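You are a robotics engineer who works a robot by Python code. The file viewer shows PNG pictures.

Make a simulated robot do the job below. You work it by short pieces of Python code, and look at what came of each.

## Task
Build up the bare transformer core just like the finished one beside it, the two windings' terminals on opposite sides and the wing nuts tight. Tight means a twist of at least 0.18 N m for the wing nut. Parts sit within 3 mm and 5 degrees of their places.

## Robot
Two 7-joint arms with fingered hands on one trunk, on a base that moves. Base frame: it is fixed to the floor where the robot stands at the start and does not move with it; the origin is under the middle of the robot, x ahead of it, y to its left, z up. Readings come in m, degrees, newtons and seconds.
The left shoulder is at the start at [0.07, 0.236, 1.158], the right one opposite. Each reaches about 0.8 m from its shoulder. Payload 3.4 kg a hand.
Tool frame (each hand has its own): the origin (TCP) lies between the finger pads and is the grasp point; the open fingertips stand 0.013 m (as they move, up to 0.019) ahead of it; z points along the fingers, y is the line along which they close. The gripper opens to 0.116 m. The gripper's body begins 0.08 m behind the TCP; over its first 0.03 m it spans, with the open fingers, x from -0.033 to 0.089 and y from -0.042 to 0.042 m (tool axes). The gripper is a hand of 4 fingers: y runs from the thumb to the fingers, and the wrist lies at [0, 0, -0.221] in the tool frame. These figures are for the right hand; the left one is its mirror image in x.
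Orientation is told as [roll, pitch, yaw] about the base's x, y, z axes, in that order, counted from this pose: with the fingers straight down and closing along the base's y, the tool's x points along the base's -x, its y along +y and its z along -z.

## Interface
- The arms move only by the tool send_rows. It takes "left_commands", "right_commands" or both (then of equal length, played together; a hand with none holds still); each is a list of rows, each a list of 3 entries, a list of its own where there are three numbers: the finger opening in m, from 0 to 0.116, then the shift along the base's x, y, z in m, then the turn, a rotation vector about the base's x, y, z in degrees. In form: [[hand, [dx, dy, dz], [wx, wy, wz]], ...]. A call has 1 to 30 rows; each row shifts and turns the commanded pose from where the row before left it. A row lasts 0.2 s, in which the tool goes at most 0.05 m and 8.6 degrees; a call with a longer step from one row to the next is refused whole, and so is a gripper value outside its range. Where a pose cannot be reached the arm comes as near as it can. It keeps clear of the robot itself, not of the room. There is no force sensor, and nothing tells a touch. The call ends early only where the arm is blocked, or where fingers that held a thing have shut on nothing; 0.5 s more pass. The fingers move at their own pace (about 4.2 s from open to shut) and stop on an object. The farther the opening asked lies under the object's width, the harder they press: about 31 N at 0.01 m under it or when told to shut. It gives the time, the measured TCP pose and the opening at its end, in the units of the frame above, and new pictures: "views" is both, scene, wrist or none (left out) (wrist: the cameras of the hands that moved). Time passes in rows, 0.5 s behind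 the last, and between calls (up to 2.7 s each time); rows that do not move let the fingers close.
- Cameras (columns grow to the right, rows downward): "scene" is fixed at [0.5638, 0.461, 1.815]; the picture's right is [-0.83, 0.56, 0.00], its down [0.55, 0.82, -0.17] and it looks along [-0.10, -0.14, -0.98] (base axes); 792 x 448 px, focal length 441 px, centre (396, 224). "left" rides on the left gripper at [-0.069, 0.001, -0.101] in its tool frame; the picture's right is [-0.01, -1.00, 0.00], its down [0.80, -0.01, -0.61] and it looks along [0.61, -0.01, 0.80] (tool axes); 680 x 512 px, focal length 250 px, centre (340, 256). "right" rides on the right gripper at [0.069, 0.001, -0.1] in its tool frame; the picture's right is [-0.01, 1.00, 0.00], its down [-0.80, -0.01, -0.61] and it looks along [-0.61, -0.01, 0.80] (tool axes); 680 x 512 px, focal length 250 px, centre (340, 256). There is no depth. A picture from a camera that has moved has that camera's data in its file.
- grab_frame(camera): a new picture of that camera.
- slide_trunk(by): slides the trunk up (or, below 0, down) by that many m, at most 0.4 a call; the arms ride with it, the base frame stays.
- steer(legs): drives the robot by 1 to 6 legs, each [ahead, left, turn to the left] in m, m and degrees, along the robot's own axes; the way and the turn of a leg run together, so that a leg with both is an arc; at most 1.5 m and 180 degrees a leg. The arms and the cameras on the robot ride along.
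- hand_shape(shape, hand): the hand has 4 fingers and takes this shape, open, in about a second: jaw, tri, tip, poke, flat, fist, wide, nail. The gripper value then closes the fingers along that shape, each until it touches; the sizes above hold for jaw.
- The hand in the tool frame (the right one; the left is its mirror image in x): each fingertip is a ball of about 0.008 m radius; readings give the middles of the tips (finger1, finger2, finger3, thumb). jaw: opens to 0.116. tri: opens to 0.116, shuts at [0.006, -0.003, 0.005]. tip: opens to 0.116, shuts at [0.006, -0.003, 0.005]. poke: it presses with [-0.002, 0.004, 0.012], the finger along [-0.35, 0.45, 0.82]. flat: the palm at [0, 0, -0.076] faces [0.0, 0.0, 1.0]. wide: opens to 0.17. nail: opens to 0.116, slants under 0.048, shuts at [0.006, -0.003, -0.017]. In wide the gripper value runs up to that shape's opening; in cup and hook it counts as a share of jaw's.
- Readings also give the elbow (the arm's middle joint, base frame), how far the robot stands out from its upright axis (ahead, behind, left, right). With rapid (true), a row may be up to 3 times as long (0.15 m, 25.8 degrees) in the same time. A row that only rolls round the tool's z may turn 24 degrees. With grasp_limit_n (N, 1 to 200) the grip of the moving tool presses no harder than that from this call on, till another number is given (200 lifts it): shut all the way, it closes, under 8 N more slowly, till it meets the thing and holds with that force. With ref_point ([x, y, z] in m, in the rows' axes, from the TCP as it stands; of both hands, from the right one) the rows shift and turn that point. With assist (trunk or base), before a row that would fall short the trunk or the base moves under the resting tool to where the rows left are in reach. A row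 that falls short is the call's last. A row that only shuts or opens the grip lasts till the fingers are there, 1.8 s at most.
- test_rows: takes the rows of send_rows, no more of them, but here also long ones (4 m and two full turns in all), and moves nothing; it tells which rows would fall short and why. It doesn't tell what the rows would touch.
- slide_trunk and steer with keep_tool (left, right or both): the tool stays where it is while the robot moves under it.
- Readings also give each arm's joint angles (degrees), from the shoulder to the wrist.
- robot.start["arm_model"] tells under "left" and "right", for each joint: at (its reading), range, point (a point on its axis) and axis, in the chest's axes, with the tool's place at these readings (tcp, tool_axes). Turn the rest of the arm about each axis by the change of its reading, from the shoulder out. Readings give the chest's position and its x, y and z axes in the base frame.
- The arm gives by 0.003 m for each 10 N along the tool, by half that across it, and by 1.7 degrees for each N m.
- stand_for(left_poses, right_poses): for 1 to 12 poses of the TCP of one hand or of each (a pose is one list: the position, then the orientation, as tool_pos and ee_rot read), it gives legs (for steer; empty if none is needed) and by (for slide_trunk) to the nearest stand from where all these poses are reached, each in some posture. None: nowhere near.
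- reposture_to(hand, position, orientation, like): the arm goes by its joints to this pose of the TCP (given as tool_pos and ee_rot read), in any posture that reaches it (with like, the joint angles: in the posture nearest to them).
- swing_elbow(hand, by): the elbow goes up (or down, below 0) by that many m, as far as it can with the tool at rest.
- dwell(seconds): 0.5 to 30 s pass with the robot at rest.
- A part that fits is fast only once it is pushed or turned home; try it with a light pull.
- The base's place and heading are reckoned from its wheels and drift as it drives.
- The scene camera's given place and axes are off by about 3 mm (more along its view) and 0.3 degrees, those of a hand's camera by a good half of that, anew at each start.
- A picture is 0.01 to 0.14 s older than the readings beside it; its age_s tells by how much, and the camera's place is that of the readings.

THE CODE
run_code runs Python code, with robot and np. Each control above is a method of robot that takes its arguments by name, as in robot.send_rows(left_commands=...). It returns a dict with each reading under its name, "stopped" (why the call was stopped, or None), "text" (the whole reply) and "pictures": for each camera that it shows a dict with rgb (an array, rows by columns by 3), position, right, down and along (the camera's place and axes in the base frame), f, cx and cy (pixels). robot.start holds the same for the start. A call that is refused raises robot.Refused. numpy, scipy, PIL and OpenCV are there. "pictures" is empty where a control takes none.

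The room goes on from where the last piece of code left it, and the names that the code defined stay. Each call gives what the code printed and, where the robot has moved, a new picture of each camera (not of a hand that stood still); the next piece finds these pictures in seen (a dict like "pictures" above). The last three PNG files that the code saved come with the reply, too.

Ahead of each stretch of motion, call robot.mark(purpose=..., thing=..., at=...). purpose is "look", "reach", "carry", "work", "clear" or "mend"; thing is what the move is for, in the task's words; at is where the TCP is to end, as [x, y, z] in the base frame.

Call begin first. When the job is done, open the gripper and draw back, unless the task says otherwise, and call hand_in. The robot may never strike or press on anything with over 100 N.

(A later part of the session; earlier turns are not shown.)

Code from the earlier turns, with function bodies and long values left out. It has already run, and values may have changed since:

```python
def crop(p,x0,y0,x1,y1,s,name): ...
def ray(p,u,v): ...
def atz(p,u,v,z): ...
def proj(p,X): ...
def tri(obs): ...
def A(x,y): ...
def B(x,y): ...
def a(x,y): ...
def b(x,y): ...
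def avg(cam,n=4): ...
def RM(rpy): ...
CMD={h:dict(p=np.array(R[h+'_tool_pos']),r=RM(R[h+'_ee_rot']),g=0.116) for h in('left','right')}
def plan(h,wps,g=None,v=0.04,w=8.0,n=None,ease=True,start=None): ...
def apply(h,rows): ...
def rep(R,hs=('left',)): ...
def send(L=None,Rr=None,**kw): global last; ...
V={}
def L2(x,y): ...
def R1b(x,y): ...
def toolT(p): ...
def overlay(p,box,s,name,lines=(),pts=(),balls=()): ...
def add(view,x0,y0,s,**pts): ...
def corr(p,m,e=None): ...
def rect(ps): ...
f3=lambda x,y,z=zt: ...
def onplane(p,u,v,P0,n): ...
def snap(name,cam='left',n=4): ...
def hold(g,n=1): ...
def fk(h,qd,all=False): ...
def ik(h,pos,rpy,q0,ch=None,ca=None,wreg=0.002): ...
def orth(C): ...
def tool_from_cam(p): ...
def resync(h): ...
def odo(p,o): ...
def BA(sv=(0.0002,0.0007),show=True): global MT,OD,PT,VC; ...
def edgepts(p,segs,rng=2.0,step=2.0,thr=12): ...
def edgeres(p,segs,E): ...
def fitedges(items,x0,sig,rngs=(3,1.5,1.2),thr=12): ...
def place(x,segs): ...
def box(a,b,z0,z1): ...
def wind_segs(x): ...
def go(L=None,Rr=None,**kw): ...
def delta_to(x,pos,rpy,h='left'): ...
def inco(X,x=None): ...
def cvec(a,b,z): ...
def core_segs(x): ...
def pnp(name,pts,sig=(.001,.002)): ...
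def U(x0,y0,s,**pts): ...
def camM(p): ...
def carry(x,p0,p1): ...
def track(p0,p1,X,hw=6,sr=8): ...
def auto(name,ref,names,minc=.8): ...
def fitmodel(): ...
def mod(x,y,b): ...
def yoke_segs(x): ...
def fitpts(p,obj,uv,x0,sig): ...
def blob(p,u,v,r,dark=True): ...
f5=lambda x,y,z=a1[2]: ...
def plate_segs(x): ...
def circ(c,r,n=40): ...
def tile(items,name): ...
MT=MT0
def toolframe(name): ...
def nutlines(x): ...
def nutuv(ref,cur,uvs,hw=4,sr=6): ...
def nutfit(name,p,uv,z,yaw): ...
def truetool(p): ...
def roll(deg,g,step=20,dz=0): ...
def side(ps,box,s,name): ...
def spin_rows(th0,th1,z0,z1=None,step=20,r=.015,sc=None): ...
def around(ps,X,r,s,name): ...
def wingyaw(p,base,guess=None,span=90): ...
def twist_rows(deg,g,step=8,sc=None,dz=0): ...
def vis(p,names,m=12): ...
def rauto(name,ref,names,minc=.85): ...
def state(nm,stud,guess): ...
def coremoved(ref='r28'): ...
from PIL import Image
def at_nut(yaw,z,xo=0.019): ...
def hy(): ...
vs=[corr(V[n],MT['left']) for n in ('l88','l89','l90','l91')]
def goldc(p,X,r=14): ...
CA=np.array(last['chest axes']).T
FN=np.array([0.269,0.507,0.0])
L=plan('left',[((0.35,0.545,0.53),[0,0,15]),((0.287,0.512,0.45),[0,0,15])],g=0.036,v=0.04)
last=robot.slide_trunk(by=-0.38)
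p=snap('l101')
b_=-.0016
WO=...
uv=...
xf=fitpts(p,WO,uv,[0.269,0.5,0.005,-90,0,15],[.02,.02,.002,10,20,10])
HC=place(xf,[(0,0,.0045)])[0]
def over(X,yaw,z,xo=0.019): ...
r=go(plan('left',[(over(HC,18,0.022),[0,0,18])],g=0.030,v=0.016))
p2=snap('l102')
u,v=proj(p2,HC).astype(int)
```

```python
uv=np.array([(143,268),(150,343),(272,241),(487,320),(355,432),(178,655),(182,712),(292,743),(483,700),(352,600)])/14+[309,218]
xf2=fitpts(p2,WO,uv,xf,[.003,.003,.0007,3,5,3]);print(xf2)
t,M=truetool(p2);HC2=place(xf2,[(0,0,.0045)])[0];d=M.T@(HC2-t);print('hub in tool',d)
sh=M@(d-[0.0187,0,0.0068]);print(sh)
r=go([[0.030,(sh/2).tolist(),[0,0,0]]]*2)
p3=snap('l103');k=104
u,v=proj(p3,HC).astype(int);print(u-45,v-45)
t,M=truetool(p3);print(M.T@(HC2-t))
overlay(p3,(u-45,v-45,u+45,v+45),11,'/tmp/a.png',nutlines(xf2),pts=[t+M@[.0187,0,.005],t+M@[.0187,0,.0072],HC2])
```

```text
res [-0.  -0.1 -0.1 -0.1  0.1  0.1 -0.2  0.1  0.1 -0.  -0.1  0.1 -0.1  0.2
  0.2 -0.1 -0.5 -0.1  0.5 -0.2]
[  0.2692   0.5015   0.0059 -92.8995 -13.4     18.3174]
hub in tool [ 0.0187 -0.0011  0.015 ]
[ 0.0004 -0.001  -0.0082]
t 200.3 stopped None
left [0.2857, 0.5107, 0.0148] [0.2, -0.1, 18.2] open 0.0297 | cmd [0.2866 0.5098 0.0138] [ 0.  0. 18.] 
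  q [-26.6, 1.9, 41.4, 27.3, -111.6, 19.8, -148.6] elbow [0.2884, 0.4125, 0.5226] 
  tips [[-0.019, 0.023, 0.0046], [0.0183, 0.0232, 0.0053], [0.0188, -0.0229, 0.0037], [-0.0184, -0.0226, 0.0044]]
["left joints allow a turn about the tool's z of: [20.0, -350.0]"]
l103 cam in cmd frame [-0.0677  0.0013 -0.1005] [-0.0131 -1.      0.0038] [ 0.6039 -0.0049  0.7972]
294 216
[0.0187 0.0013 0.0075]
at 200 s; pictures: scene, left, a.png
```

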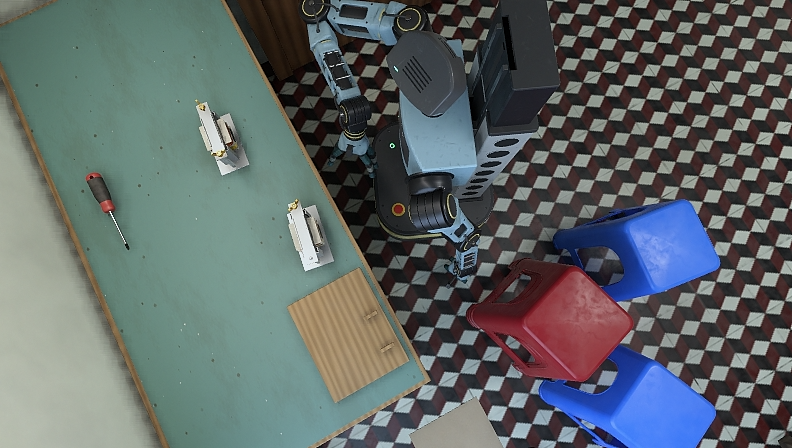

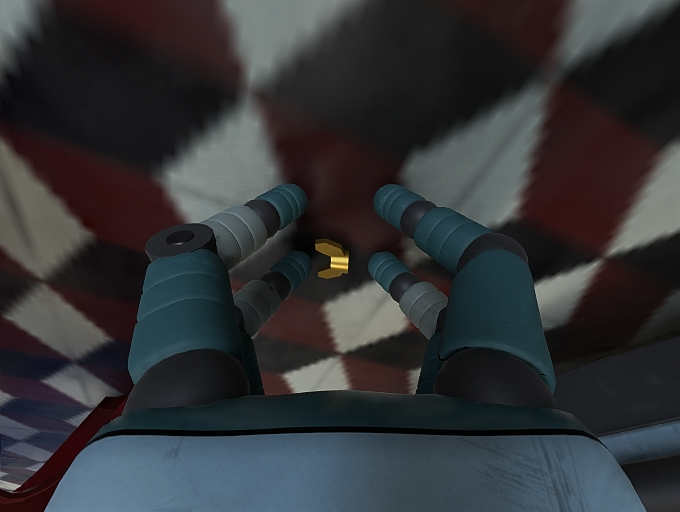

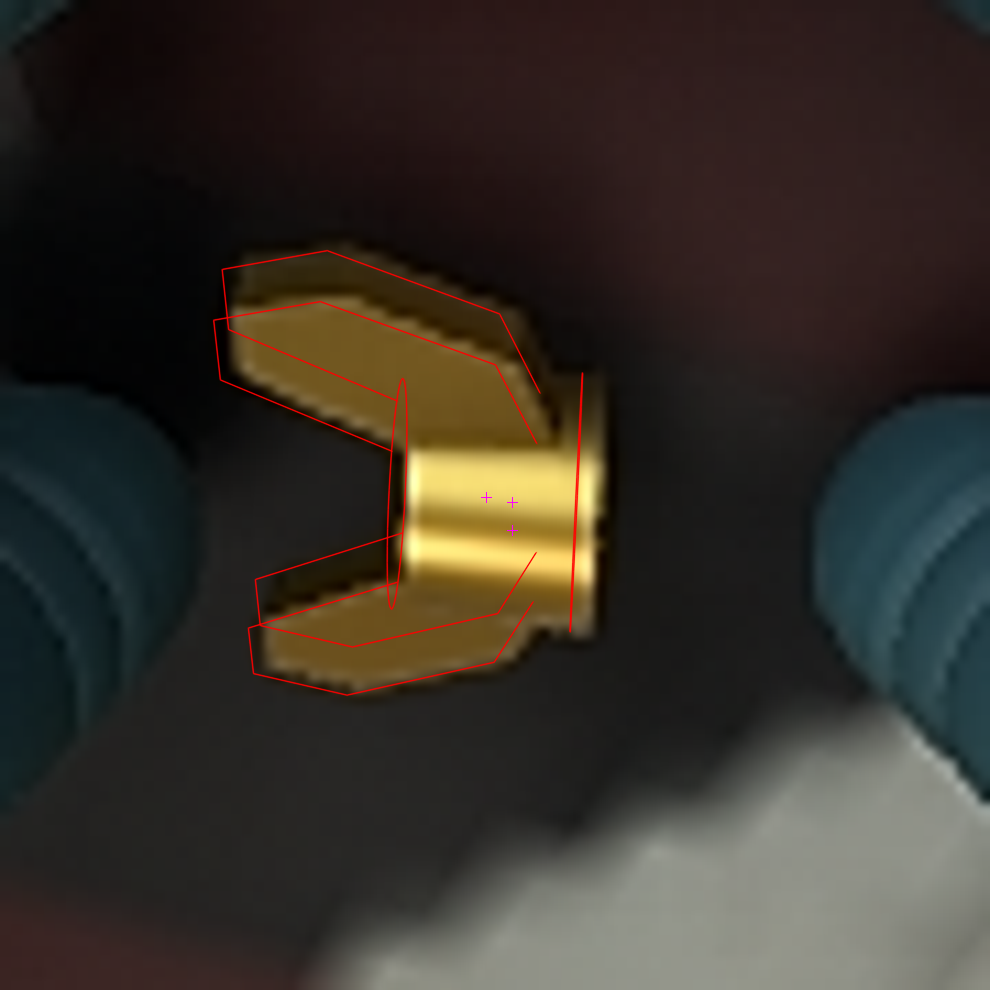

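```python
r=go([[0.030,[0,0,-0.0012],[0,0,0]]]+hold(0.0,2),grasp_limit_n=5)
p4=snap('l104');k=105
side([p3,p4],(294,216,384,306),8,'/tmp/a.png')
```

```text
t 202.4 stopped None
left [0.2841, 0.5113, 0.0135] [0.2, -0.1, 18.1] open 0.0012 | cmd [0.2866 0.5098 0.0126] [ 0.  0. 18.] 
  q [-26.2, 2.2, 41.8, 26.3, -110.4, 19.8, -150.2] elbow [0.2916, 0.4095, 0.5241] 
  tips [[-0.0188, 0.004, 0.0037], [0.0187, 0.0098, 0.0049], [0.0189, -0.0099, 0.004], [-0.019, -0.008, 0.0049]]
["left joints allow a turn about the tool's z of: [20.0, -350.0]"]
l104 cam in cmd frame [-0.0669  0.0022 -0.1013] [-0.0097 -0.9999  0.0032] [ 0.6051 -0.0033  0.7962]
at 202 s; pictures: scene, left, a.png
```

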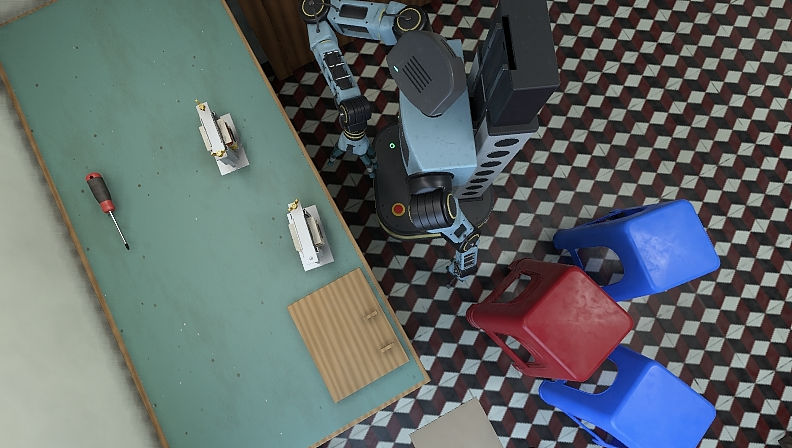

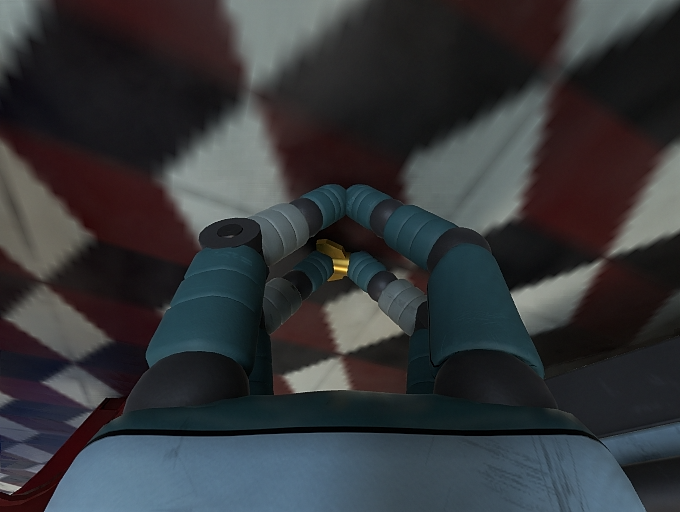

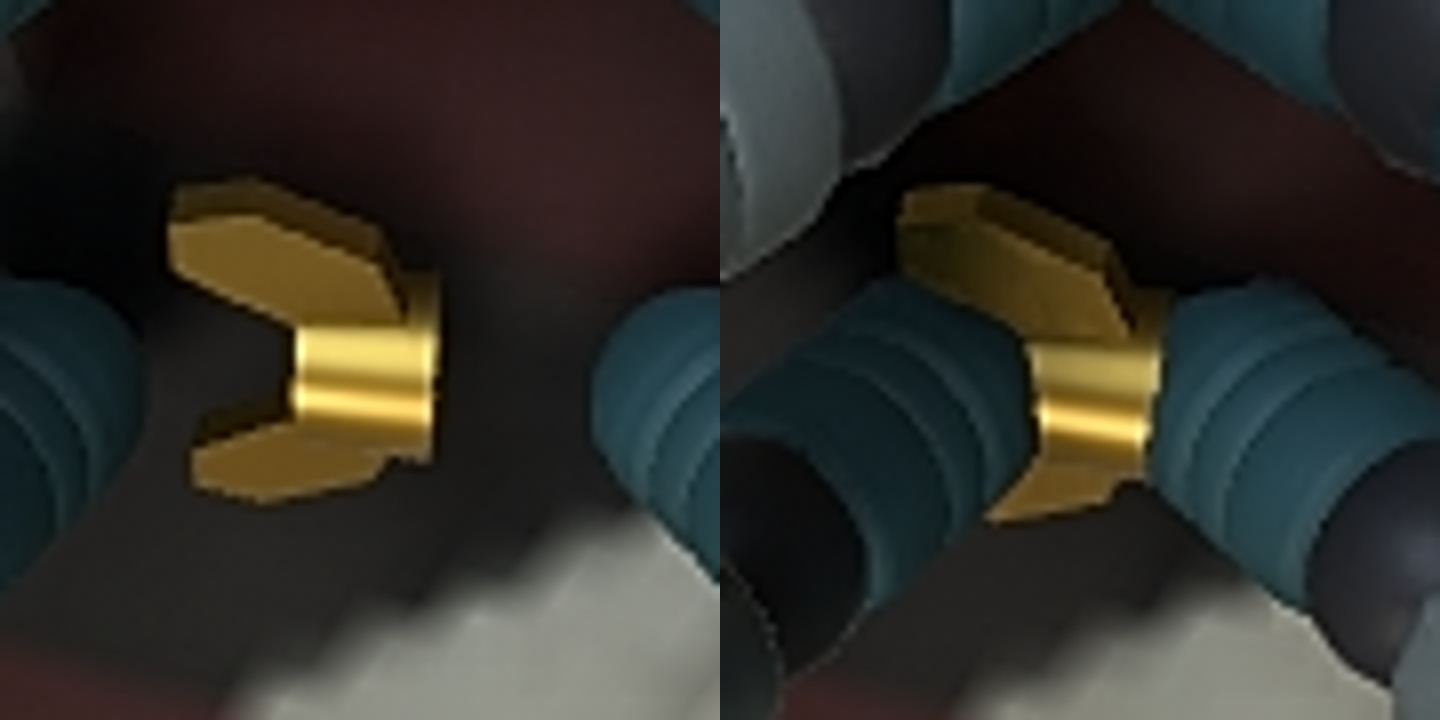

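```python
r=go([[0.0,[0,0,dz],[0,0,0]] for dz in (.005,.008,.008,.012,.016,.016,.01)])
p5=snap('l105');k=106
side([p4,p5],(294,216,384,306),8,'/tmp/a.png')
for n in('l82','l92','l99'):
    q=corr(V[n],MT['left']);print(n,proj(q,[0.63,0.46,0.79]))
around([corr(V[n],MT['left']) for n in('l82','l99')],np.array([0.63,0.46,0.79]),36,10,'/tmp/b.png')
print([n for n in V if V[n]['cam']=='left' and np.linalg.norm(V[n]['position']-[0.63,0.46,0.79])<0.22])
```

```text
t 205.0 stopped None
left [0.2872, 0.5113, 0.088] [0.2, 0.0, 18.2] open 0.0014 | cmd [0.2866 0.5098 0.0876] [ 0.  0. 18.] 
  q [-46.8, -10.1, 38.2, 69.9, -139.3, 32.7, -113.6] elbow [0.1899, 0.3965, 0.5773] 
  tips [[-0.0188, 0.004, 0.0037], [0.0182, 0.0112, 0.005], [0.0189, -0.0099, 0.004], [-0.019, -0.0091, 0.0054]]
["left joints allow a turn about the tool's z of: [140.0, -10.0]"]
l105 cam in cmd frame [-0.0703  0.0024 -0.099 ] [-0.0114 -1.      0.003 ] [ 0.6052 -0.0046  0.796 ]
l82 [593.9323 282.5815]
l92 [615.971  263.0698]
l99 [113.045  248.1336]
(np.int64(557), np.int64(246)) (np.int64(77), np.int64(212)) ['l3', 'l4', 'l5', 'l13', 'l14', 'l15', 'l21', 'l25', 'l26', 'l31', 'l32', 'l33', 'l34', 'l44', 'l45', 'l46', 'l47']
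at 205 s; pictures: scene, left, a.png, b.png
```

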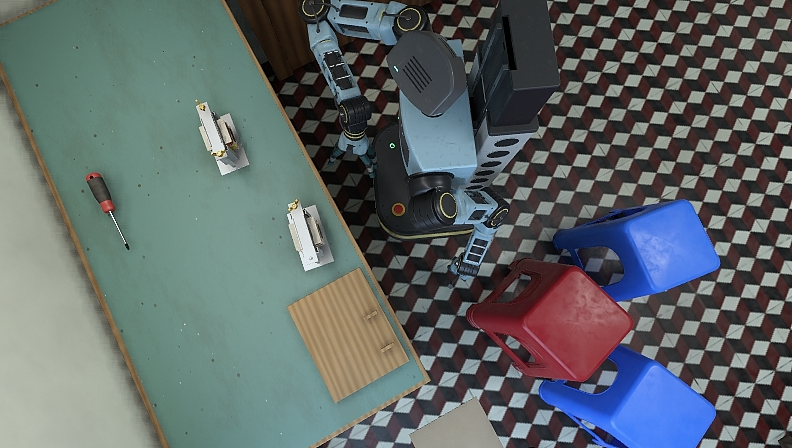

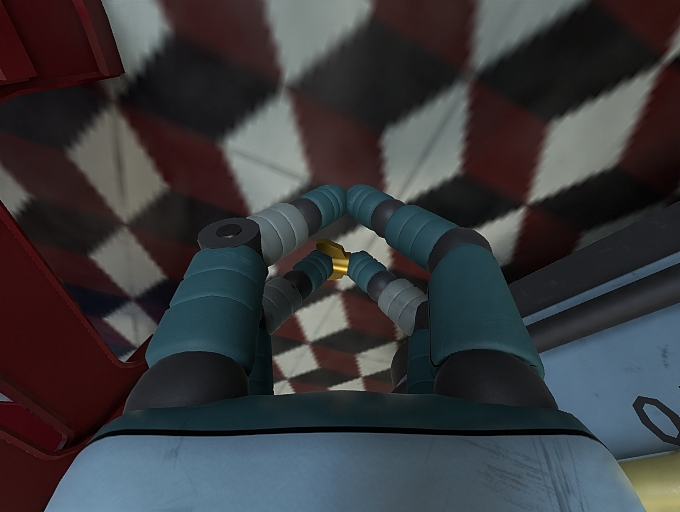

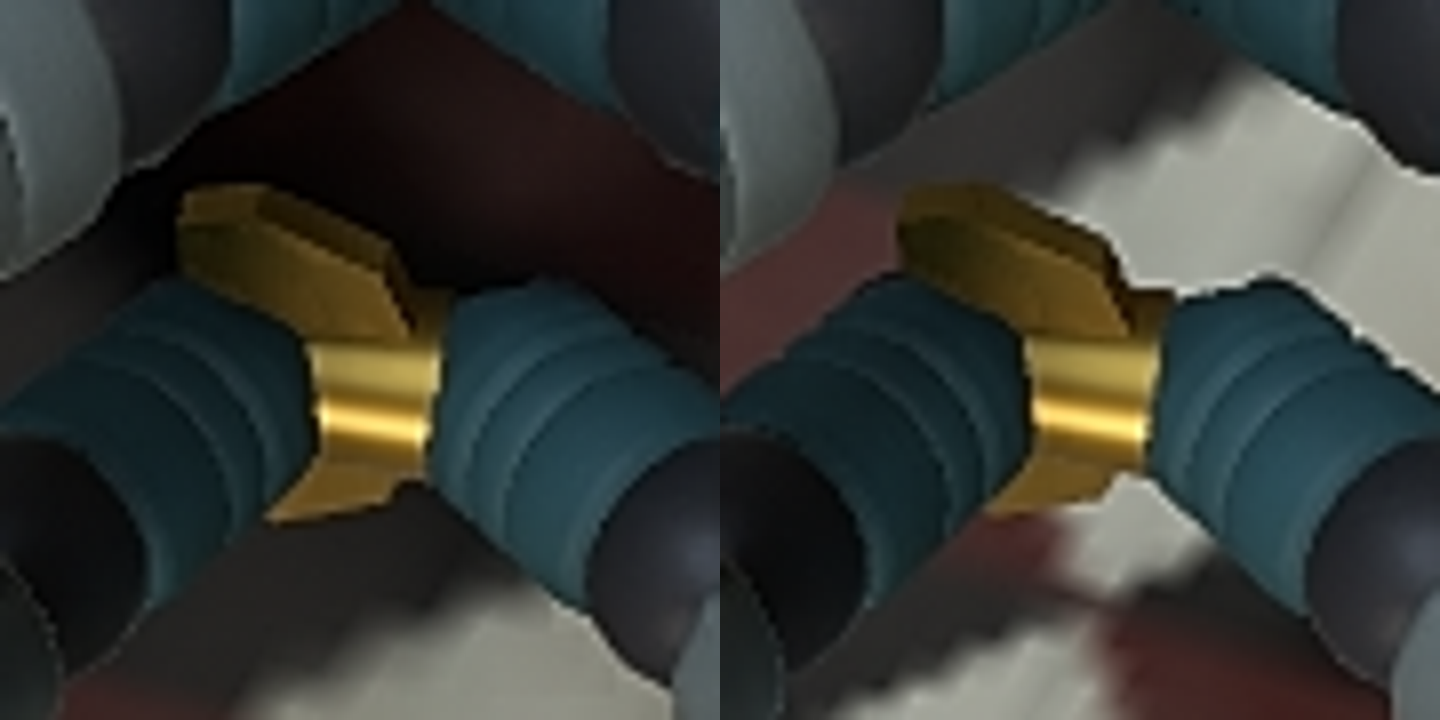

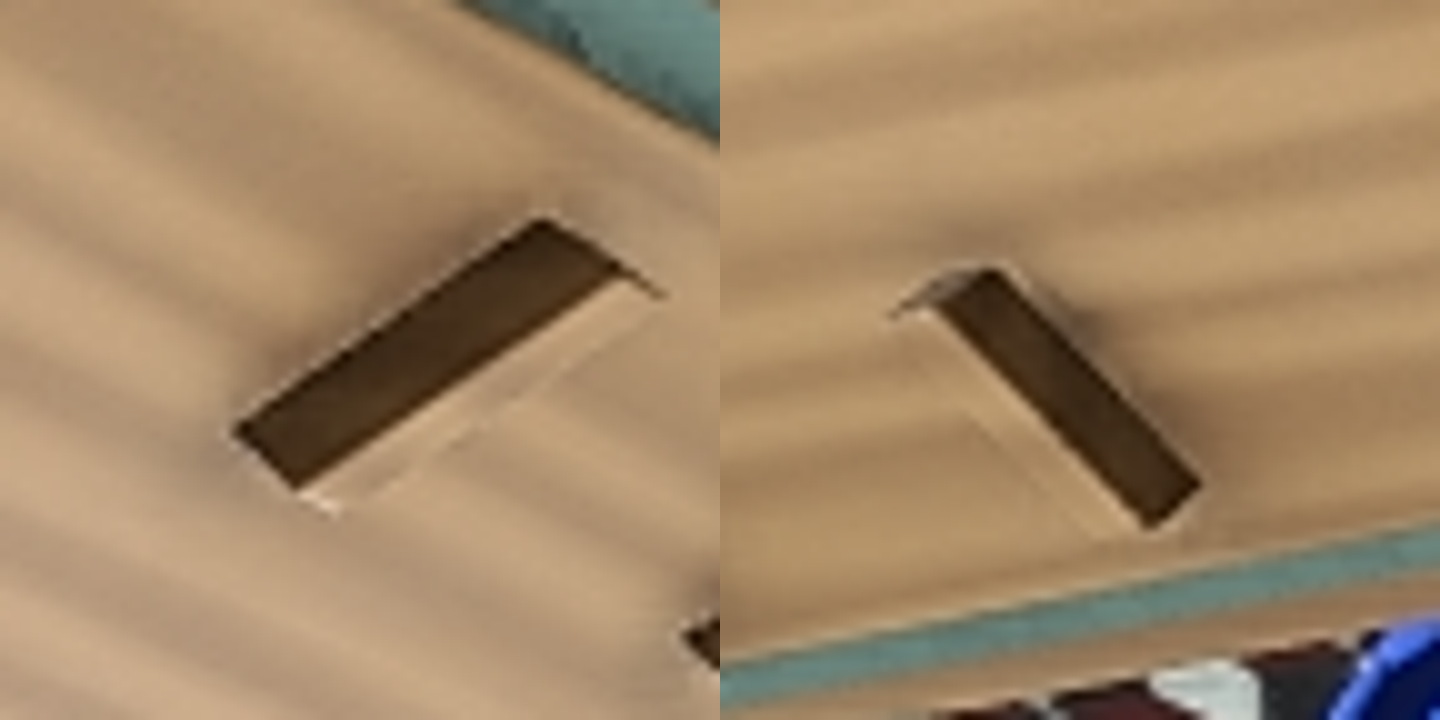

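```python
qa,qb=[corr(V[n],MT['left']) for n in('l82','l99')]
A_=lambda x,y:(qa,557+x/10,246+y/10);B_=lambda x,y:(qb,77+(x-720)/10,212+y/10)
ZT=0.7885
def vert(q,b,t):
    X=atz(*b,ZT);o,d=ray(*t);s=((X-o)[:2]@d[:2])/(d[:2]@d[:2]);return X,o+s*d
for b,t in((A_(230,432),A_(297,492)),(A_(542,215),A_(622,270)),(B_(995,265),B_(932,303)),(B_(1203,485),B_(1150,533))): print(vert(None,b,t))
print(atz(*A_(335,520),ZT+.009),atz(*A_(667,298),ZT+.009),atz(*B_(887,318),ZT+.009))
ns=['l44','l45','l46','l47','l34','l31']
around([corr(V[n],MT['left']) for n in ns[:4]],np.array([0.64,0.46,0.79]),50,4,'/tmp/a.png')
for n in ns: print(n,V[n]['cmd'][0],V[n]['cmd'][1].as_euler('xyz',degrees=True),V[n]['rd']['left_joint angles'])
```

```text
(array([0.6429, 0.4572, 0.7885]), array([0.6428, 0.4573, 0.7975]))
(array([0.6095, 0.4598, 0.7885]), array([0.6093, 0.4598, 0.7972]))
(array([0.6433, 0.4601, 0.7885]), array([0.644 , 0.4602, 0.7972]))
(array([0.61  , 0.4629, 0.7885]), array([0.6101, 0.4629, 0.7979]))
[0.6445 0.4649 0.7975] [0.6102 0.4671 0.7975] [0.644  0.4665 0.7975]
(np.int64(82), np.int64(80)) (np.int64(47), np.int64(85)) (np.int64(46), np.int64(85)) (np.int64(70), np.int64(79)) l44 [0.7454 0.4314 0.826 ] [ 0.   0.  96.8] [-32.3, 74.0, 23.4, 103.5, -105.9, 83.6, 41.6]
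l45 [0.7457 0.4313 0.8038] [ 0.   0.  97.6] [-30.1, 75.6, 16.7, 101.4, -105.4, 78.9, 42.8]
l46 [0.7457 0.4313 0.8038] [ 0.   0.  97.6] [-30.1, 75.6, 16.8, 101.4, -105.4, 78.9, 42.9]
l47 [0.7457 0.4313 0.8158] [ 0.   0.  97.6] [-31.5, 74.6, 20.6, 102.5, -105.7, 81.6, 42.6]
l34 [0.628  0.3679 0.8161] [  0.    0.  179.1] [-41.6, 56.5, 27.7, 132.1, -120.7, 93.3, 138.8]
l31 [0.6289 0.3674 0.828 ] [  0.    0.  179.1] [-41.6, 56.7, 29.9, 133.1, -118.9, 95.2, 139.0]
at 205 s; pictures: a.png
```

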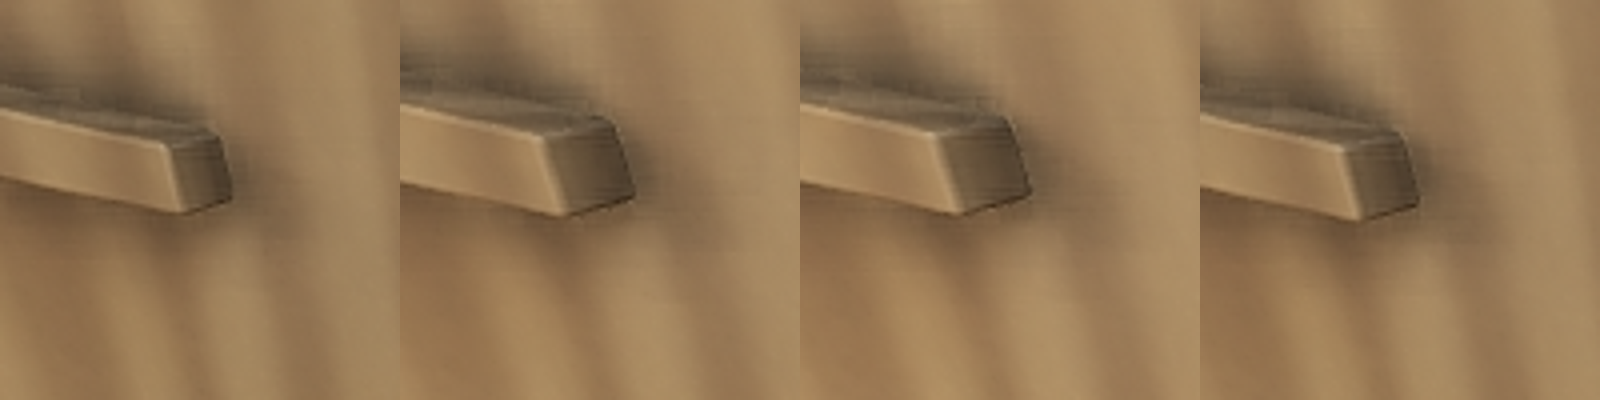

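```python
import itertools,time
def sim(P,H=.009,T=1.6,dt=4e-5):
    th0,xo,zb,mu,trav,hc=[np.array(c,float) for c in zip(*P)];n=len(P)
    m=.011;I=m*(.0052**2);th=np.radians(th0);Rb=.007;rh=.0062
    ax=lambda th:np.stack([-np.cos(th),np.sin(th)],1);bx=lambda th:np.stack([np.sin(th),np.cos(th)],1)
    # xo: x of hub centre from the edge, zb: height of hub centre
    hub=np.stack([xo,zb],1);a0=ax(th);X=hub+(hc-.0045)[:,None]*a0;Vv=np.zeros((n,2));w=np.zeros(n)
    B0=[hub-a0*(.0045+Rb),hub+a0*(.0045+Rb)];D=[np.tile([1.,0],(n,1)),a0]
    kk=4000.;cc=5.
    for s in range(int(T/dt)):
        t=s*dt;a=ax(th);b=bx(th);F=np.zeros((n,2));F[:,1]=-m*9.81;Tq=np.zeros(n)
        def con(Pt,N,pen,mu_,vo=0):
            nonlocal F,Tq
            if not (pen>0).any(): return
            r=Pt-X;v=Vv+w[:,None]*np.stack([r[:,1],-r[:,0]],1)-vo;vn=(v*N).sum(1);Tn=np.stack([-N[:,1],N[:,0]],1);vt=(v*Tn).sum(1)
            fn=np.where(pen>0,np.maximum(kk*pen-cc*vn,0),0);ft=-np.clip(vt*40,-mu_*fn,mu_*fn);f=fn[:,None]*N+ft[:,None]*Tn
            F+=f;Tq+=r[:,1]*f[:,0]-r[:,0]*f[:,1]
        UP=np.tile([0,1.],(n,1));RT=UP[:,::-1]
        for c_,b_ in((0,-rh),(0,rh),(.009,-rh),(.009,rh),(.017,.003),(.017,-.003)):
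            Pt=X+(c_-hc)[:,None]*a+b_*b;con(Pt,UP,-Pt[:,1],mu)
            if c_<.01 and b_<0:
                px,pz=-Pt[:,0],H-Pt[:,1];con(Pt,np.where((px<pz)[:,None],RT,UP),np.minimum(px,pz),mu)
        d=np.array([0,H])-X;c_=(d*a).sum(1)+hc;b_=(d*b).sum(1);ps=np.stack([c_,.009-c_,b_+rh,rh-b_]);i=ps.argmin(0)
        con(X+d,np.stack([a,-a,b,-b])[i,np.arange(n)],ps.min(0),mu)
        for j in(0,1):
            Bc=B0[j]+D[j]*np.minimum(.014*t,trav)[:,None];vo=D[j]*(.014*(.014*t<trav))[:,None]
            d=Bc-X;Pt=X+(np.clip((d*a).sum(1)+hc,0,.009)-hc)[:,None]*a+np.clip((d*b).sum(1),-rh,rh)[:,None]*b;e=Pt-Bc;L=np.linalg.norm(e,axis=1)
            con(Pt,e/L[:,None],Rb-L,1.2,vo)
        Vv+=F/m*dt;w+=Tq/I*dt;X+=Vv*dt;th+=w*dt
    return np.degrees(th),X
def zmin(th0,xo,H=.009):
    t=np.radians(th0);z1=.008+.0115*np.sin(t)   # lower ball clear of the tray
    z2=H+(.0062-xo*np.sin(t))/np.cos(t)          # hub side on the edge
    return max(z1,z2)
P=[];ths=(15,25,35,45);xos=(.001,.002,.003,.004,.005,.006,.007,.008)
for th0 in ths:
    for xo in xos:
        for dz,mu,hc in itertools.product((.0002,.0015),(.3,.6,1.),(.0055,.0075)): P.append((th0,xo,zmin(th0,xo)+dz,mu,.012,hc))
t0=time.time();th,X=sim(P,T=1.1);print(time.time()-t0)
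ok=(abs(th-90)<12).reshape(len(ths),len(xos),-1);print(ok.sum(2));print(np.round(th).reshape(len(ths),len(xos),-1)[1:3].astype(int))
```

```text
18.553313970565796
[[2 4 6 8 8 0 0 0]
 [0 4 6 6 4 3 0 0]
 [0 2 2 4 4 3 0 0]
 [0 1 2 3 4 2 0 0]]
[[[  0   0   0   0   0   0   0   0   0   0   0   0]
  [  0   0  90   0  90   0   0   0  90   0  90   0]
  [  0   0   0   0  90  90   0   0  90  90  90  90]
  [  0   0   0   0  90  90   0   0  90  90  90  90]
  [  0   0   0   0  90  90   0   0   0   0  90  90]
  [  0 -21   0   0  90  90   0   0   0   0  90   0]
  [  0   0   0   0   0   0   0   0   0   0   0   0]
  [  0   0   0   0   0 -15   0   0   0   0   0   0]]

 [[  0   0   0   0   0   0   0   0   0   0   0   0]
  [  0   0   0   0  90   0   0   0   0   0  90   0]
  [  0   0   0   0  90   0   0   0   0   0  90   0]
  [  0   0   0   0  90  90   0   0   0   0  90  90]
  [  0 -21   0   0  90  90   0   0   0   0  90  90]
  [  0   0   0   0  90  90   0   0   0   0  90   0]
  [  0   0   0   0   0   0   0   0   0   0   0   0]
  [  0 -22   0 -22   0 -22   0 -22   0 -22   0 -22]]]
at 205 s; pictures: none, as the robot has not moved
```

```python
def sim2(P,H=.008,T=1.2,dt=4e-5,wing=True):
    th0,xo,zb,mu,trav,hc,vx=[np.array(c,float) for c in zip(*P)];n=len(P)
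    m=.011;I=m*(.0052**2);th=np.radians(th0);Rb=.007;rh=.0062;wt=.0016
    ax=lambda th:np.stack([-np.cos(th),np.sin(th)],1);bx=lambda th:np.stack([np.sin(th),np.cos(th)],1)
    hub=np.stack([xo,zb],1);a0=ax(th);X=hub+(hc-.0045)[:,None]*a0;Vv=np.zeros((n,2));w=np.zeros(n)
    UP=np.tile([0,1.],(n,1));RT=UP[:,::-1]
    B0=[hub-a0*(.0045+Rb),hub+a0*(.0045+Rb)];D=[RT*(1+vx[:,None]),a0+RT*vx[:,None]]
    kk=4000.;cc=5.
    for s in range(int(T/dt)):
        t=s*dt;a=ax(th);b=bx(th);F=np.zeros((n,2));F[:,1]=-m*9.81;Tq=np.zeros(n)
        def con(Pt,N,pen,mu_,vo=0):
            nonlocal F,Tq
            if not (pen>0).any(): return
            r=Pt-X;v=Vv+w[:,None]*np.stack([r[:,1],-r[:,0]],1)-vo;vn=(v*N).sum(1);Tn=np.stack([-N[:,1],N[:,0]],1);vt=(v*Tn).sum(1)
            fn=np.where(pen>0,np.maximum(kk*pen-cc*vn,0),0);ft=-np.clip(vt*40,-mu_*fn,mu_*fn);f=fn[:,None]*N+ft[:,None]*Tn
            F+=f;Tq+=r[:,1]*f[:,0]-r[:,0]*f[:,1]
        for c_,b_ in((0,-rh),(0,rh),(.009,-rh),(.009,rh),(.017,wt),(.017,-wt)):
            Pt=X+(c_-hc)[:,None]*a+b_*b;con(Pt,UP,-Pt[:,1],mu)
            if b_<0:
                px,pz=-Pt[:,0],H-Pt[:,1];con(Pt,np.where((px<pz)[:,None],RT,UP),np.minimum(px,pz),mu)
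        d=np.array([0,H])-X;c_=(d*a).sum(1)+hc;b_=(d*b).sum(1)
        for c0,c1,rr in((0,.009,rh),(.003,.017,wt)):
            ps=np.stack([c_-c0,c1-c_,b_+rr,rr-b_]);i=ps.argmin(0);con(X+d,np.stack([a,-a,b,-b])[i,np.arange(n)],ps.min(0),mu)
        for j in(0,1):
            Bc=B0[j]+D[j]*np.minimum(.014*t,trav)[:,None];vo=D[j]*(.014*(.014*t<trav))[:,None]
            d=Bc-X;Pt=X+(np.clip((d*a).sum(1)+hc,0,.009)-hc)[:,None]*a+np.clip((d*b).sum(1),-rh,rh)[:,None]*b;e=Pt-Bc;L=np.linalg.norm(e,axis=1)
            con(Pt,e/L[:,None],Rb-L,1.2,vo)
        Vv+=F/m*dt;w+=Tq/I*dt;X+=Vv*dt;th+=w*dt
    return np.degrees(th),X
P=[];ths=(0,10,20,35);xos=(.001,.002,.003,.004,.005,.006,.008)
for th0 in ths:
    for xo in xos:
        for dz,mu,hc in itertools.product((.0002,.0015),(.3,.6,1.),(.0055,.0075)): P.append((th0,xo,zmin(th0,xo,.008)+dz,mu,.012,hc,0))
th,X=sim2(P)
ok=(abs(th-90)<12).reshape(len(ths),len(xos),-1);print(ok.sum(2));print(np.round(th).reshape(len(ths),len(xos),-1)[1:3].astype(int));print(np.round(X[:,0]*1000).reshape(len(ths),len(xos),-1)[1].astype(int))
```

```text
[[ 6  6 12 12  0  0  0]
 [ 2  5  7  9  9  0  0]
 [ 2  4  6  7  6  4  0]
 [ 0  3  3  5  5  4  0]]
[[[19  0 90  0 90  0  0  0  0  0  0  0]
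  [19  0 90  0 90  0 90  0 90  0 90  0]
  [19 20 90 90 90 90 90  0 90  0 90  0]
  [19 19 90 90 90 90 90 18 90 90 90 90]
  [19 19 90 90 90 90 90 19 90 90 90 90]
  [20 20 20 20 20 20 20 20 20 20 20 20]
  [18 18 18 17 17 17 19 18 18 18 18 17]]

 [[20  0 90  0 90  0  0  0  0  0  0  0]
  [20  0 90  0 90  0 20  0 90  0 90  0]
  [20 19 90 90 90 90 19  0 90  0 90  0]
  [20 20 90 18 90 90 20 20 90 90 90 90]
  [19 19 19 17 90 90 20 20 90 90 90 90]
  [19 19 20 18 90 90 19 20 90 20 90 20]
  [18 17 18 17 18 17 19 17 18 17 18 17]]]
[[ 6 -2  7 -3  7 -3 -1 -2 -1 -3 -1 -3]
 [ 6 -2  7 -2  7 -2 10 -2  8 -2  7 -2]
 [ 6  4  8  8  8  7 10 -1  8 -1  8 -1]
 [ 6  4 10  9  9  9 10  4  9  9  9  9]
 [ 6  4 10 10 10 10 10  4 11 10 10 10]
 [ 6  4  6  4  6  4  6  4  6  4  6  4]
 [ 6  5  7  5  7  5  6  5  6  5  7  5]]
at 205 s; pictures: none, as the robot has not moved
```

```python
P=[];ths=(-8,0,6);xos=(.001,.002,.003,.004,.005)
for th0 in ths:
    for xo in xos:
        for dz,mu,hc in itertools.product((.0002,.0015),(.3,.6,1.),(.0055,.0072)): P.append((th0,xo,zmin(th0,xo)+dz,mu,.012,hc))
th,X=sim(P,T=1.2)
print(np.round(th).reshape(len(ths),len(xos),-1).astype(int))
ch=np.array([0.1938,0.1634,1.177])
for q0 in ([-35,70,22,120,-110,88,40],[40,60,-60,120,-60,60,0]):
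  for p_,r_ in (((0.47,0.56,0.86),[0,0,70]),((0.648,0.481,0.81),[0,0,85]),((0.66,0.30,0.90),[0,0,77])):
    q,e=ik('left',p_,r_,q0,ch=ch,wreg=1e-5);print(q,e,ch+CA@fk('left',q,True)[2][3])
```

```text
[[[90  0 90  0 90  0 90  0 90  0 90  0]
  [90 90 90 90 90 90 90 90 90 90 90 90]
  [90 90 90 90 90 90 90 90 90 90 90 90]
  [ 0  0  0  0  0  0  0  0  0  0  0  0]
  [ 0  0  0  0  0  0  0  0  0  0  0  0]]

 [[90  0 90  0 90  0 90  0 90  0 90  0]
  [90  0 90  0 90  0 90  0 90  0 90  0]
  [90 90 90 90 90 90 90 90 90 90 90 90]
  [90 90 90 90 90 90 90 90 90 90 90 90]
  [ 0  0  0  0  0  0  0  0  0  0  0  0]]

 [[90  0 90  0 90  0 90  0 90  0 90  0]
  [90  0 90  0 90  0 90  0 90  0 90  0]
  [90  0 90 90 90 90 90 90 90 90 90 90]
  [90  0 90 90 90 90 90 90 90 90 90 90]
  [90  0 90  0 90  0 90 90 90 90 90 90]]]
[ -63.    4.   72.  138. -120.  100.  -29.] 0.0 [0.1762 0.4909 1.0464]
[ -50.   47.   42.  117. -120.   89.   19.] 0.0 [0.3598 0.5819 1.0502]
[-28.  91.  16. 128. -97.  80.  54.] 0.0 [0.5193 0.5648 1.1756]
[ 15. 145. -98. 137. -60.  11. -28.] 0.0 [0.3978 0.5238 1.377 ]
[ 28. 112. -72. 117. -90.  44.  32.] 0.0 [0.463  0.584  1.2497]
[ 36.  90. -47. 128. -97.  81.  54.] 0.0 [0.5175 0.566  1.1719]
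at 205 s; pictures: none, as the robot has not moved
```

```python
robot.mark(purpose='mend',thing='fallen wing nut',at=[0.649,0.482,0.81])
last=robot.slide_trunk(by=0.4);print(last['stopped'],last['left_tool_pos'],last['left_opening'],last['chest position'])
resync('left');resync('right');CH=np.array(last['chest position'])
p6=snap('l106');k=107;side([p5,p6],(294,216,384,306),8,'/tmp/a.png')
L=plan('left',[((0.42,0.59,0.60),[0,0,38]),((0.52,0.60,0.83),[0,0,65]),((0.649,0.482,0.845),[0,0,85.4])],g=0.0,v=0.04)
print(len(L),robot.test_rows(left_commands=L)['text'])
```

```text
None [0.2868, 0.5119, 0.4857] 0.0039 [0.1942, 0.1639, 1.1768]
left at [0.2881 0.5119 0.4855] [ 0.2291 -0.1484 18.1736]
right at [0.4404 0.0575 0.9241] [ -0.0332 -21.9978  40.4223]
l106 cam in cmd frame [-0.0687  0.0007 -0.1006] [-0.0095 -1.      0.0002] [ 0.608  -0.0056  0.7939]
17 every row is in reach
left fingertips at the last pose, as now bent (base frame): [[0.645, 0.501, 0.843], [0.635, 0.463, 0.842], [0.655, 0.462, 0.843], [0.658, 0.5, 0.843]]
at 210 s; pictures: scene, right, left, a.png
```

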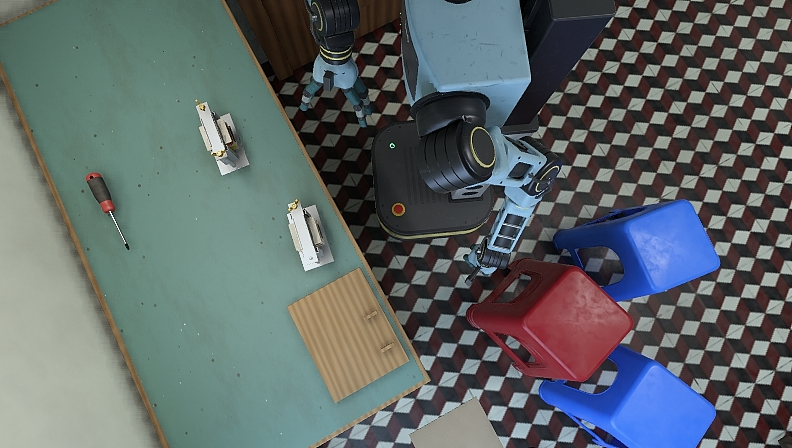

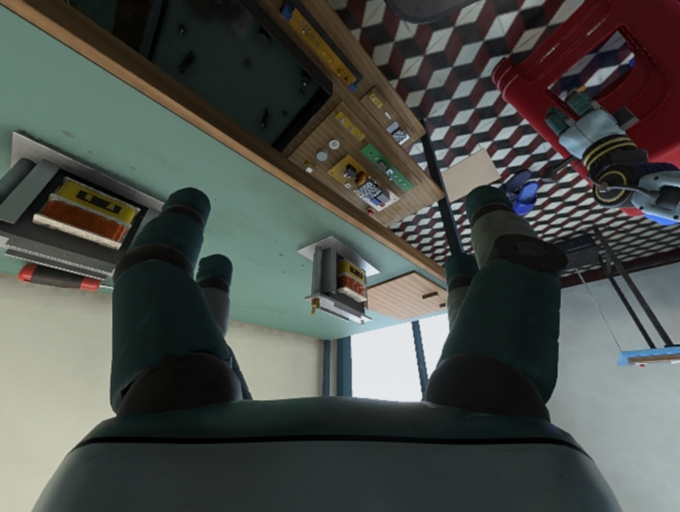

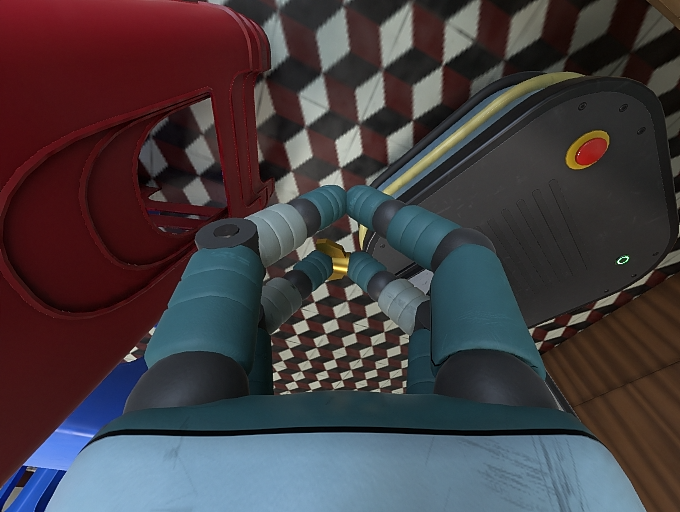

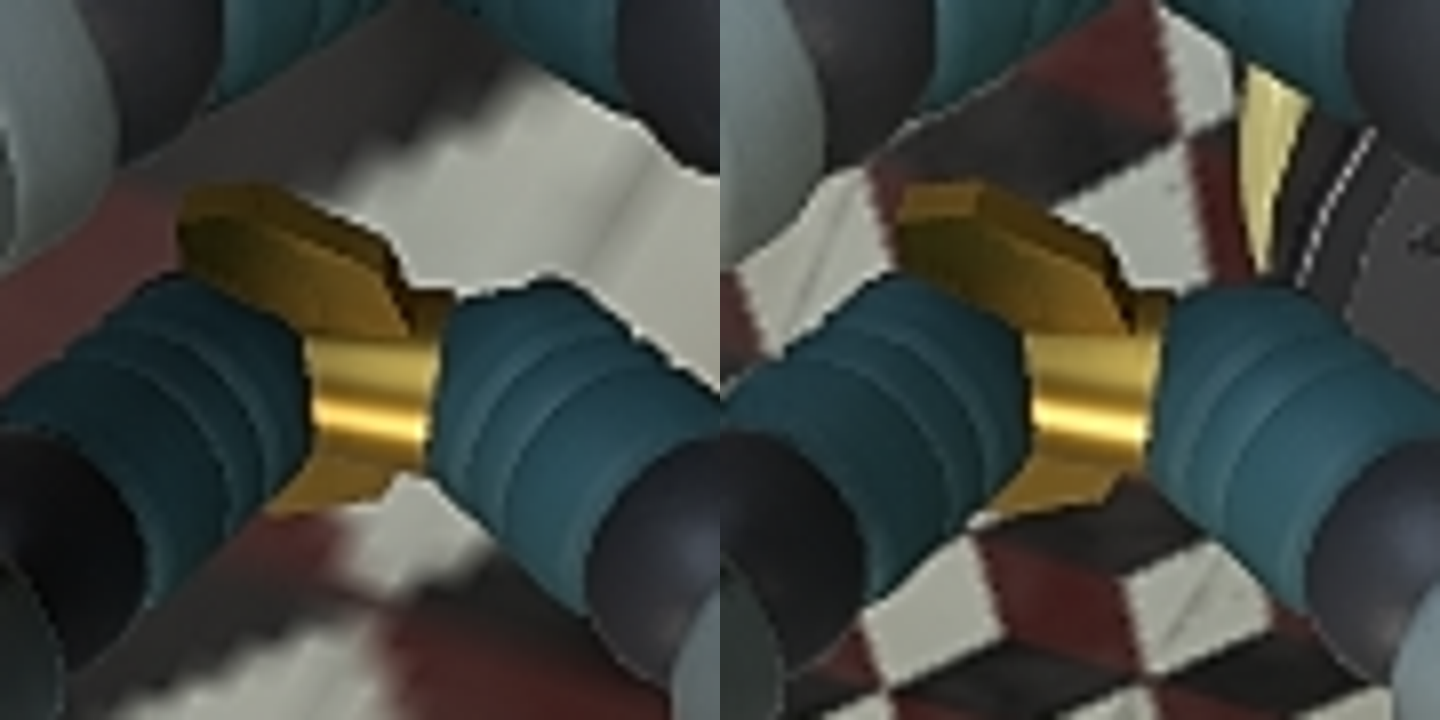

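```python
L=plan('left',[((0.42,0.59,0.60),[0,0,38]),((0.52,0.60,0.84),[0,0,65]),((0.649,0.482,0.833),[0,0,88])],g=0.0,v=0.04)
r=go(L)
p7=snap('l107');k=108;crop(p7,270,180,410,300,8,'/tmp/a.png')
```

```text
t 215.3 stopped None
left [0.6472, 0.481, 0.8363] [0.3, -0.4, 87.7] open 0.0039 | cmd [0.649 0.482 0.833] [ 0.  0. 88.] 
  q [-41.0, 39.9, 45.0, 120.9, -125.0, 101.3, 17.7] elbow [0.3572, 0.5633, 1.0178] 
  tips [[-0.0188, 0.004, 0.0037], [0.0182, 0.0112, 0.005], [0.0189, -0.0099, 0.004], [-0.0191, -0.0081, 0.0033]]
["left joints allow a turn about the tool's z of: [200.0, -160.0]"]
l107 cam in cmd frame [-0.0674  0.001  -0.1038] [-0.0017 -1.      0.0024] [0.6023 0.001  0.7983]
at 215 s; pictures: scene, left, a.png
```

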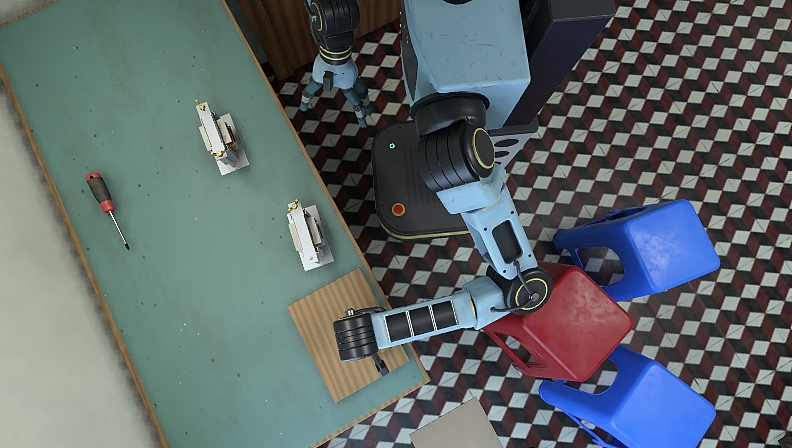

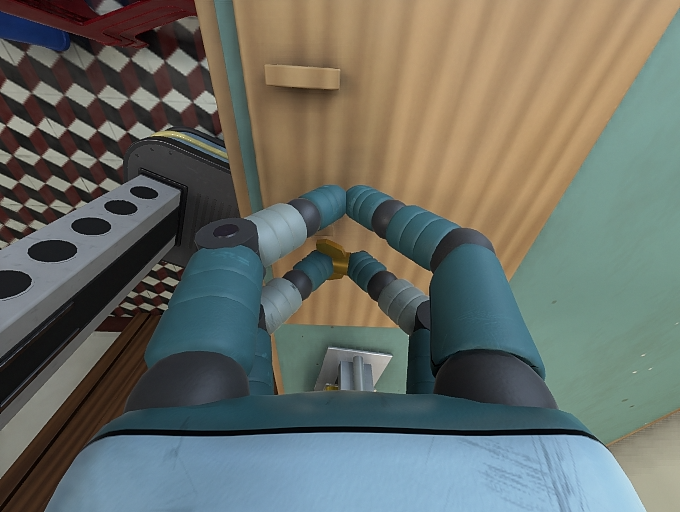

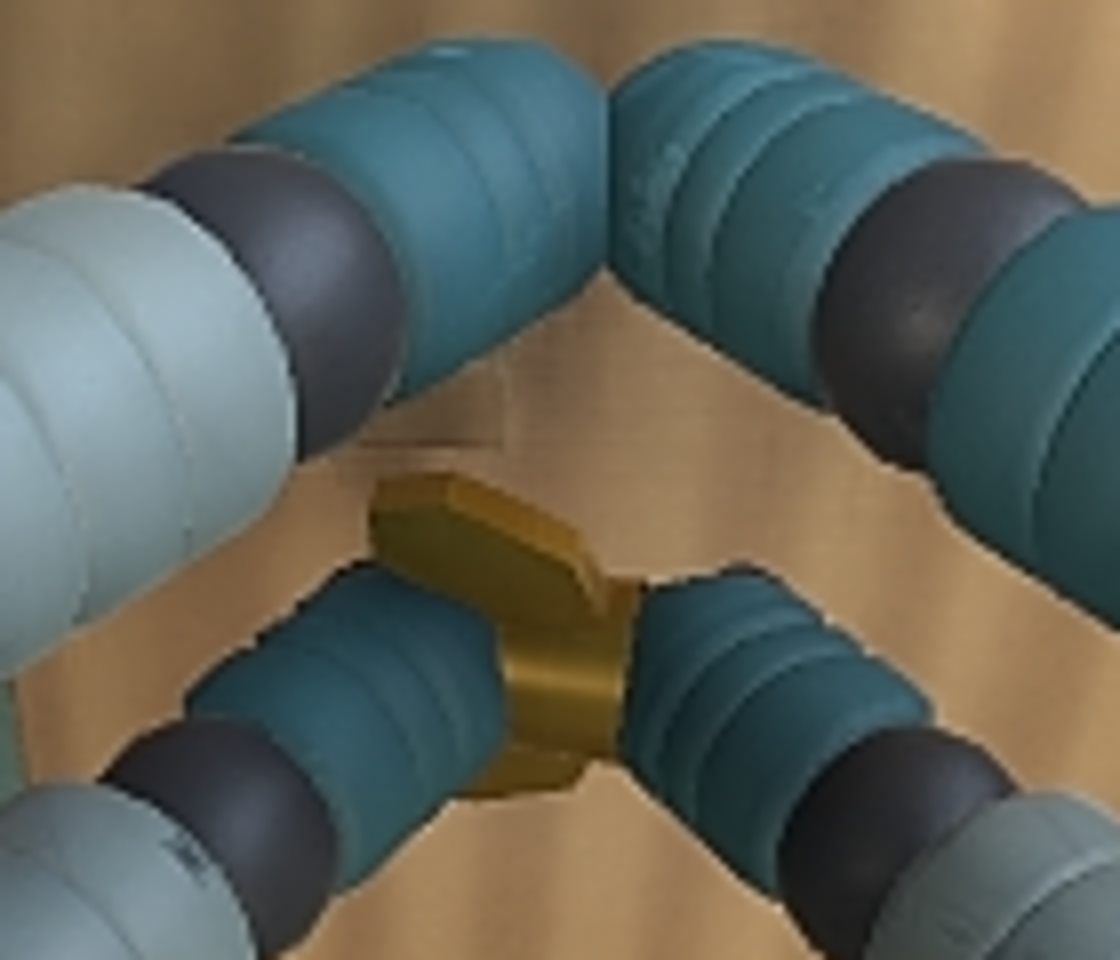

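```python
q45=corr(V['l45'],MT['left'])
print('l45 end face: near bottom',atz(q45,47+(612-400)/4,85+116/4,ZT),'far bottom',atz(q45,47+(636-400)/4,85+196/4,ZT),'near top',atz(q45,47+(540-400)/4,85+136/4,ZT+.009),'far top',atz(q45,47+(564-400)/4,85+217/4,ZT+.009))
print('l107 far top',atz(p7,332.9,235.6,ZT+.009),tri([(p7,332.9,235.6),(q45,47+164/4,85+217/4)]))
def enh(p,box,s,f):
    im=p['rgb'][box[1]:box[3],box[0]:box[2]].astype(float);lo,hi=np.percentile(im,(2,99));im=np.clip((im-lo)/(hi-lo),0,1)*255
    Image.fromarray(im.astype(np.uint8)).resize((im.shape[1]*s,im.shape[0]*s),Image.BICUBIC).save(f)
p7['rgb']=avg('left',12)['rgb']
enh(p7,(305,210,365,250),18,'/tmp/a.png');enh(p7,(255,55,355,100),12,'/tmp/b.png');crop(p6,310,230,360,290,18,'/tmp/c.png')
```

```text
l45 end face: near bottom [0.6433 0.4682 0.7885] far bottom [0.6427 0.4605 0.7885] near top [0.6431 0.4676 0.7975] far top [0.6421 0.4602 0.7975]
l107 far top [0.642  0.4605 0.7975] (array([0.6419, 0.4602, 0.7972]), [array([-0. ,  0.1]), array([ 0.1, -0.2])])
at 215 s; pictures: a.png, b.png, c.png
```

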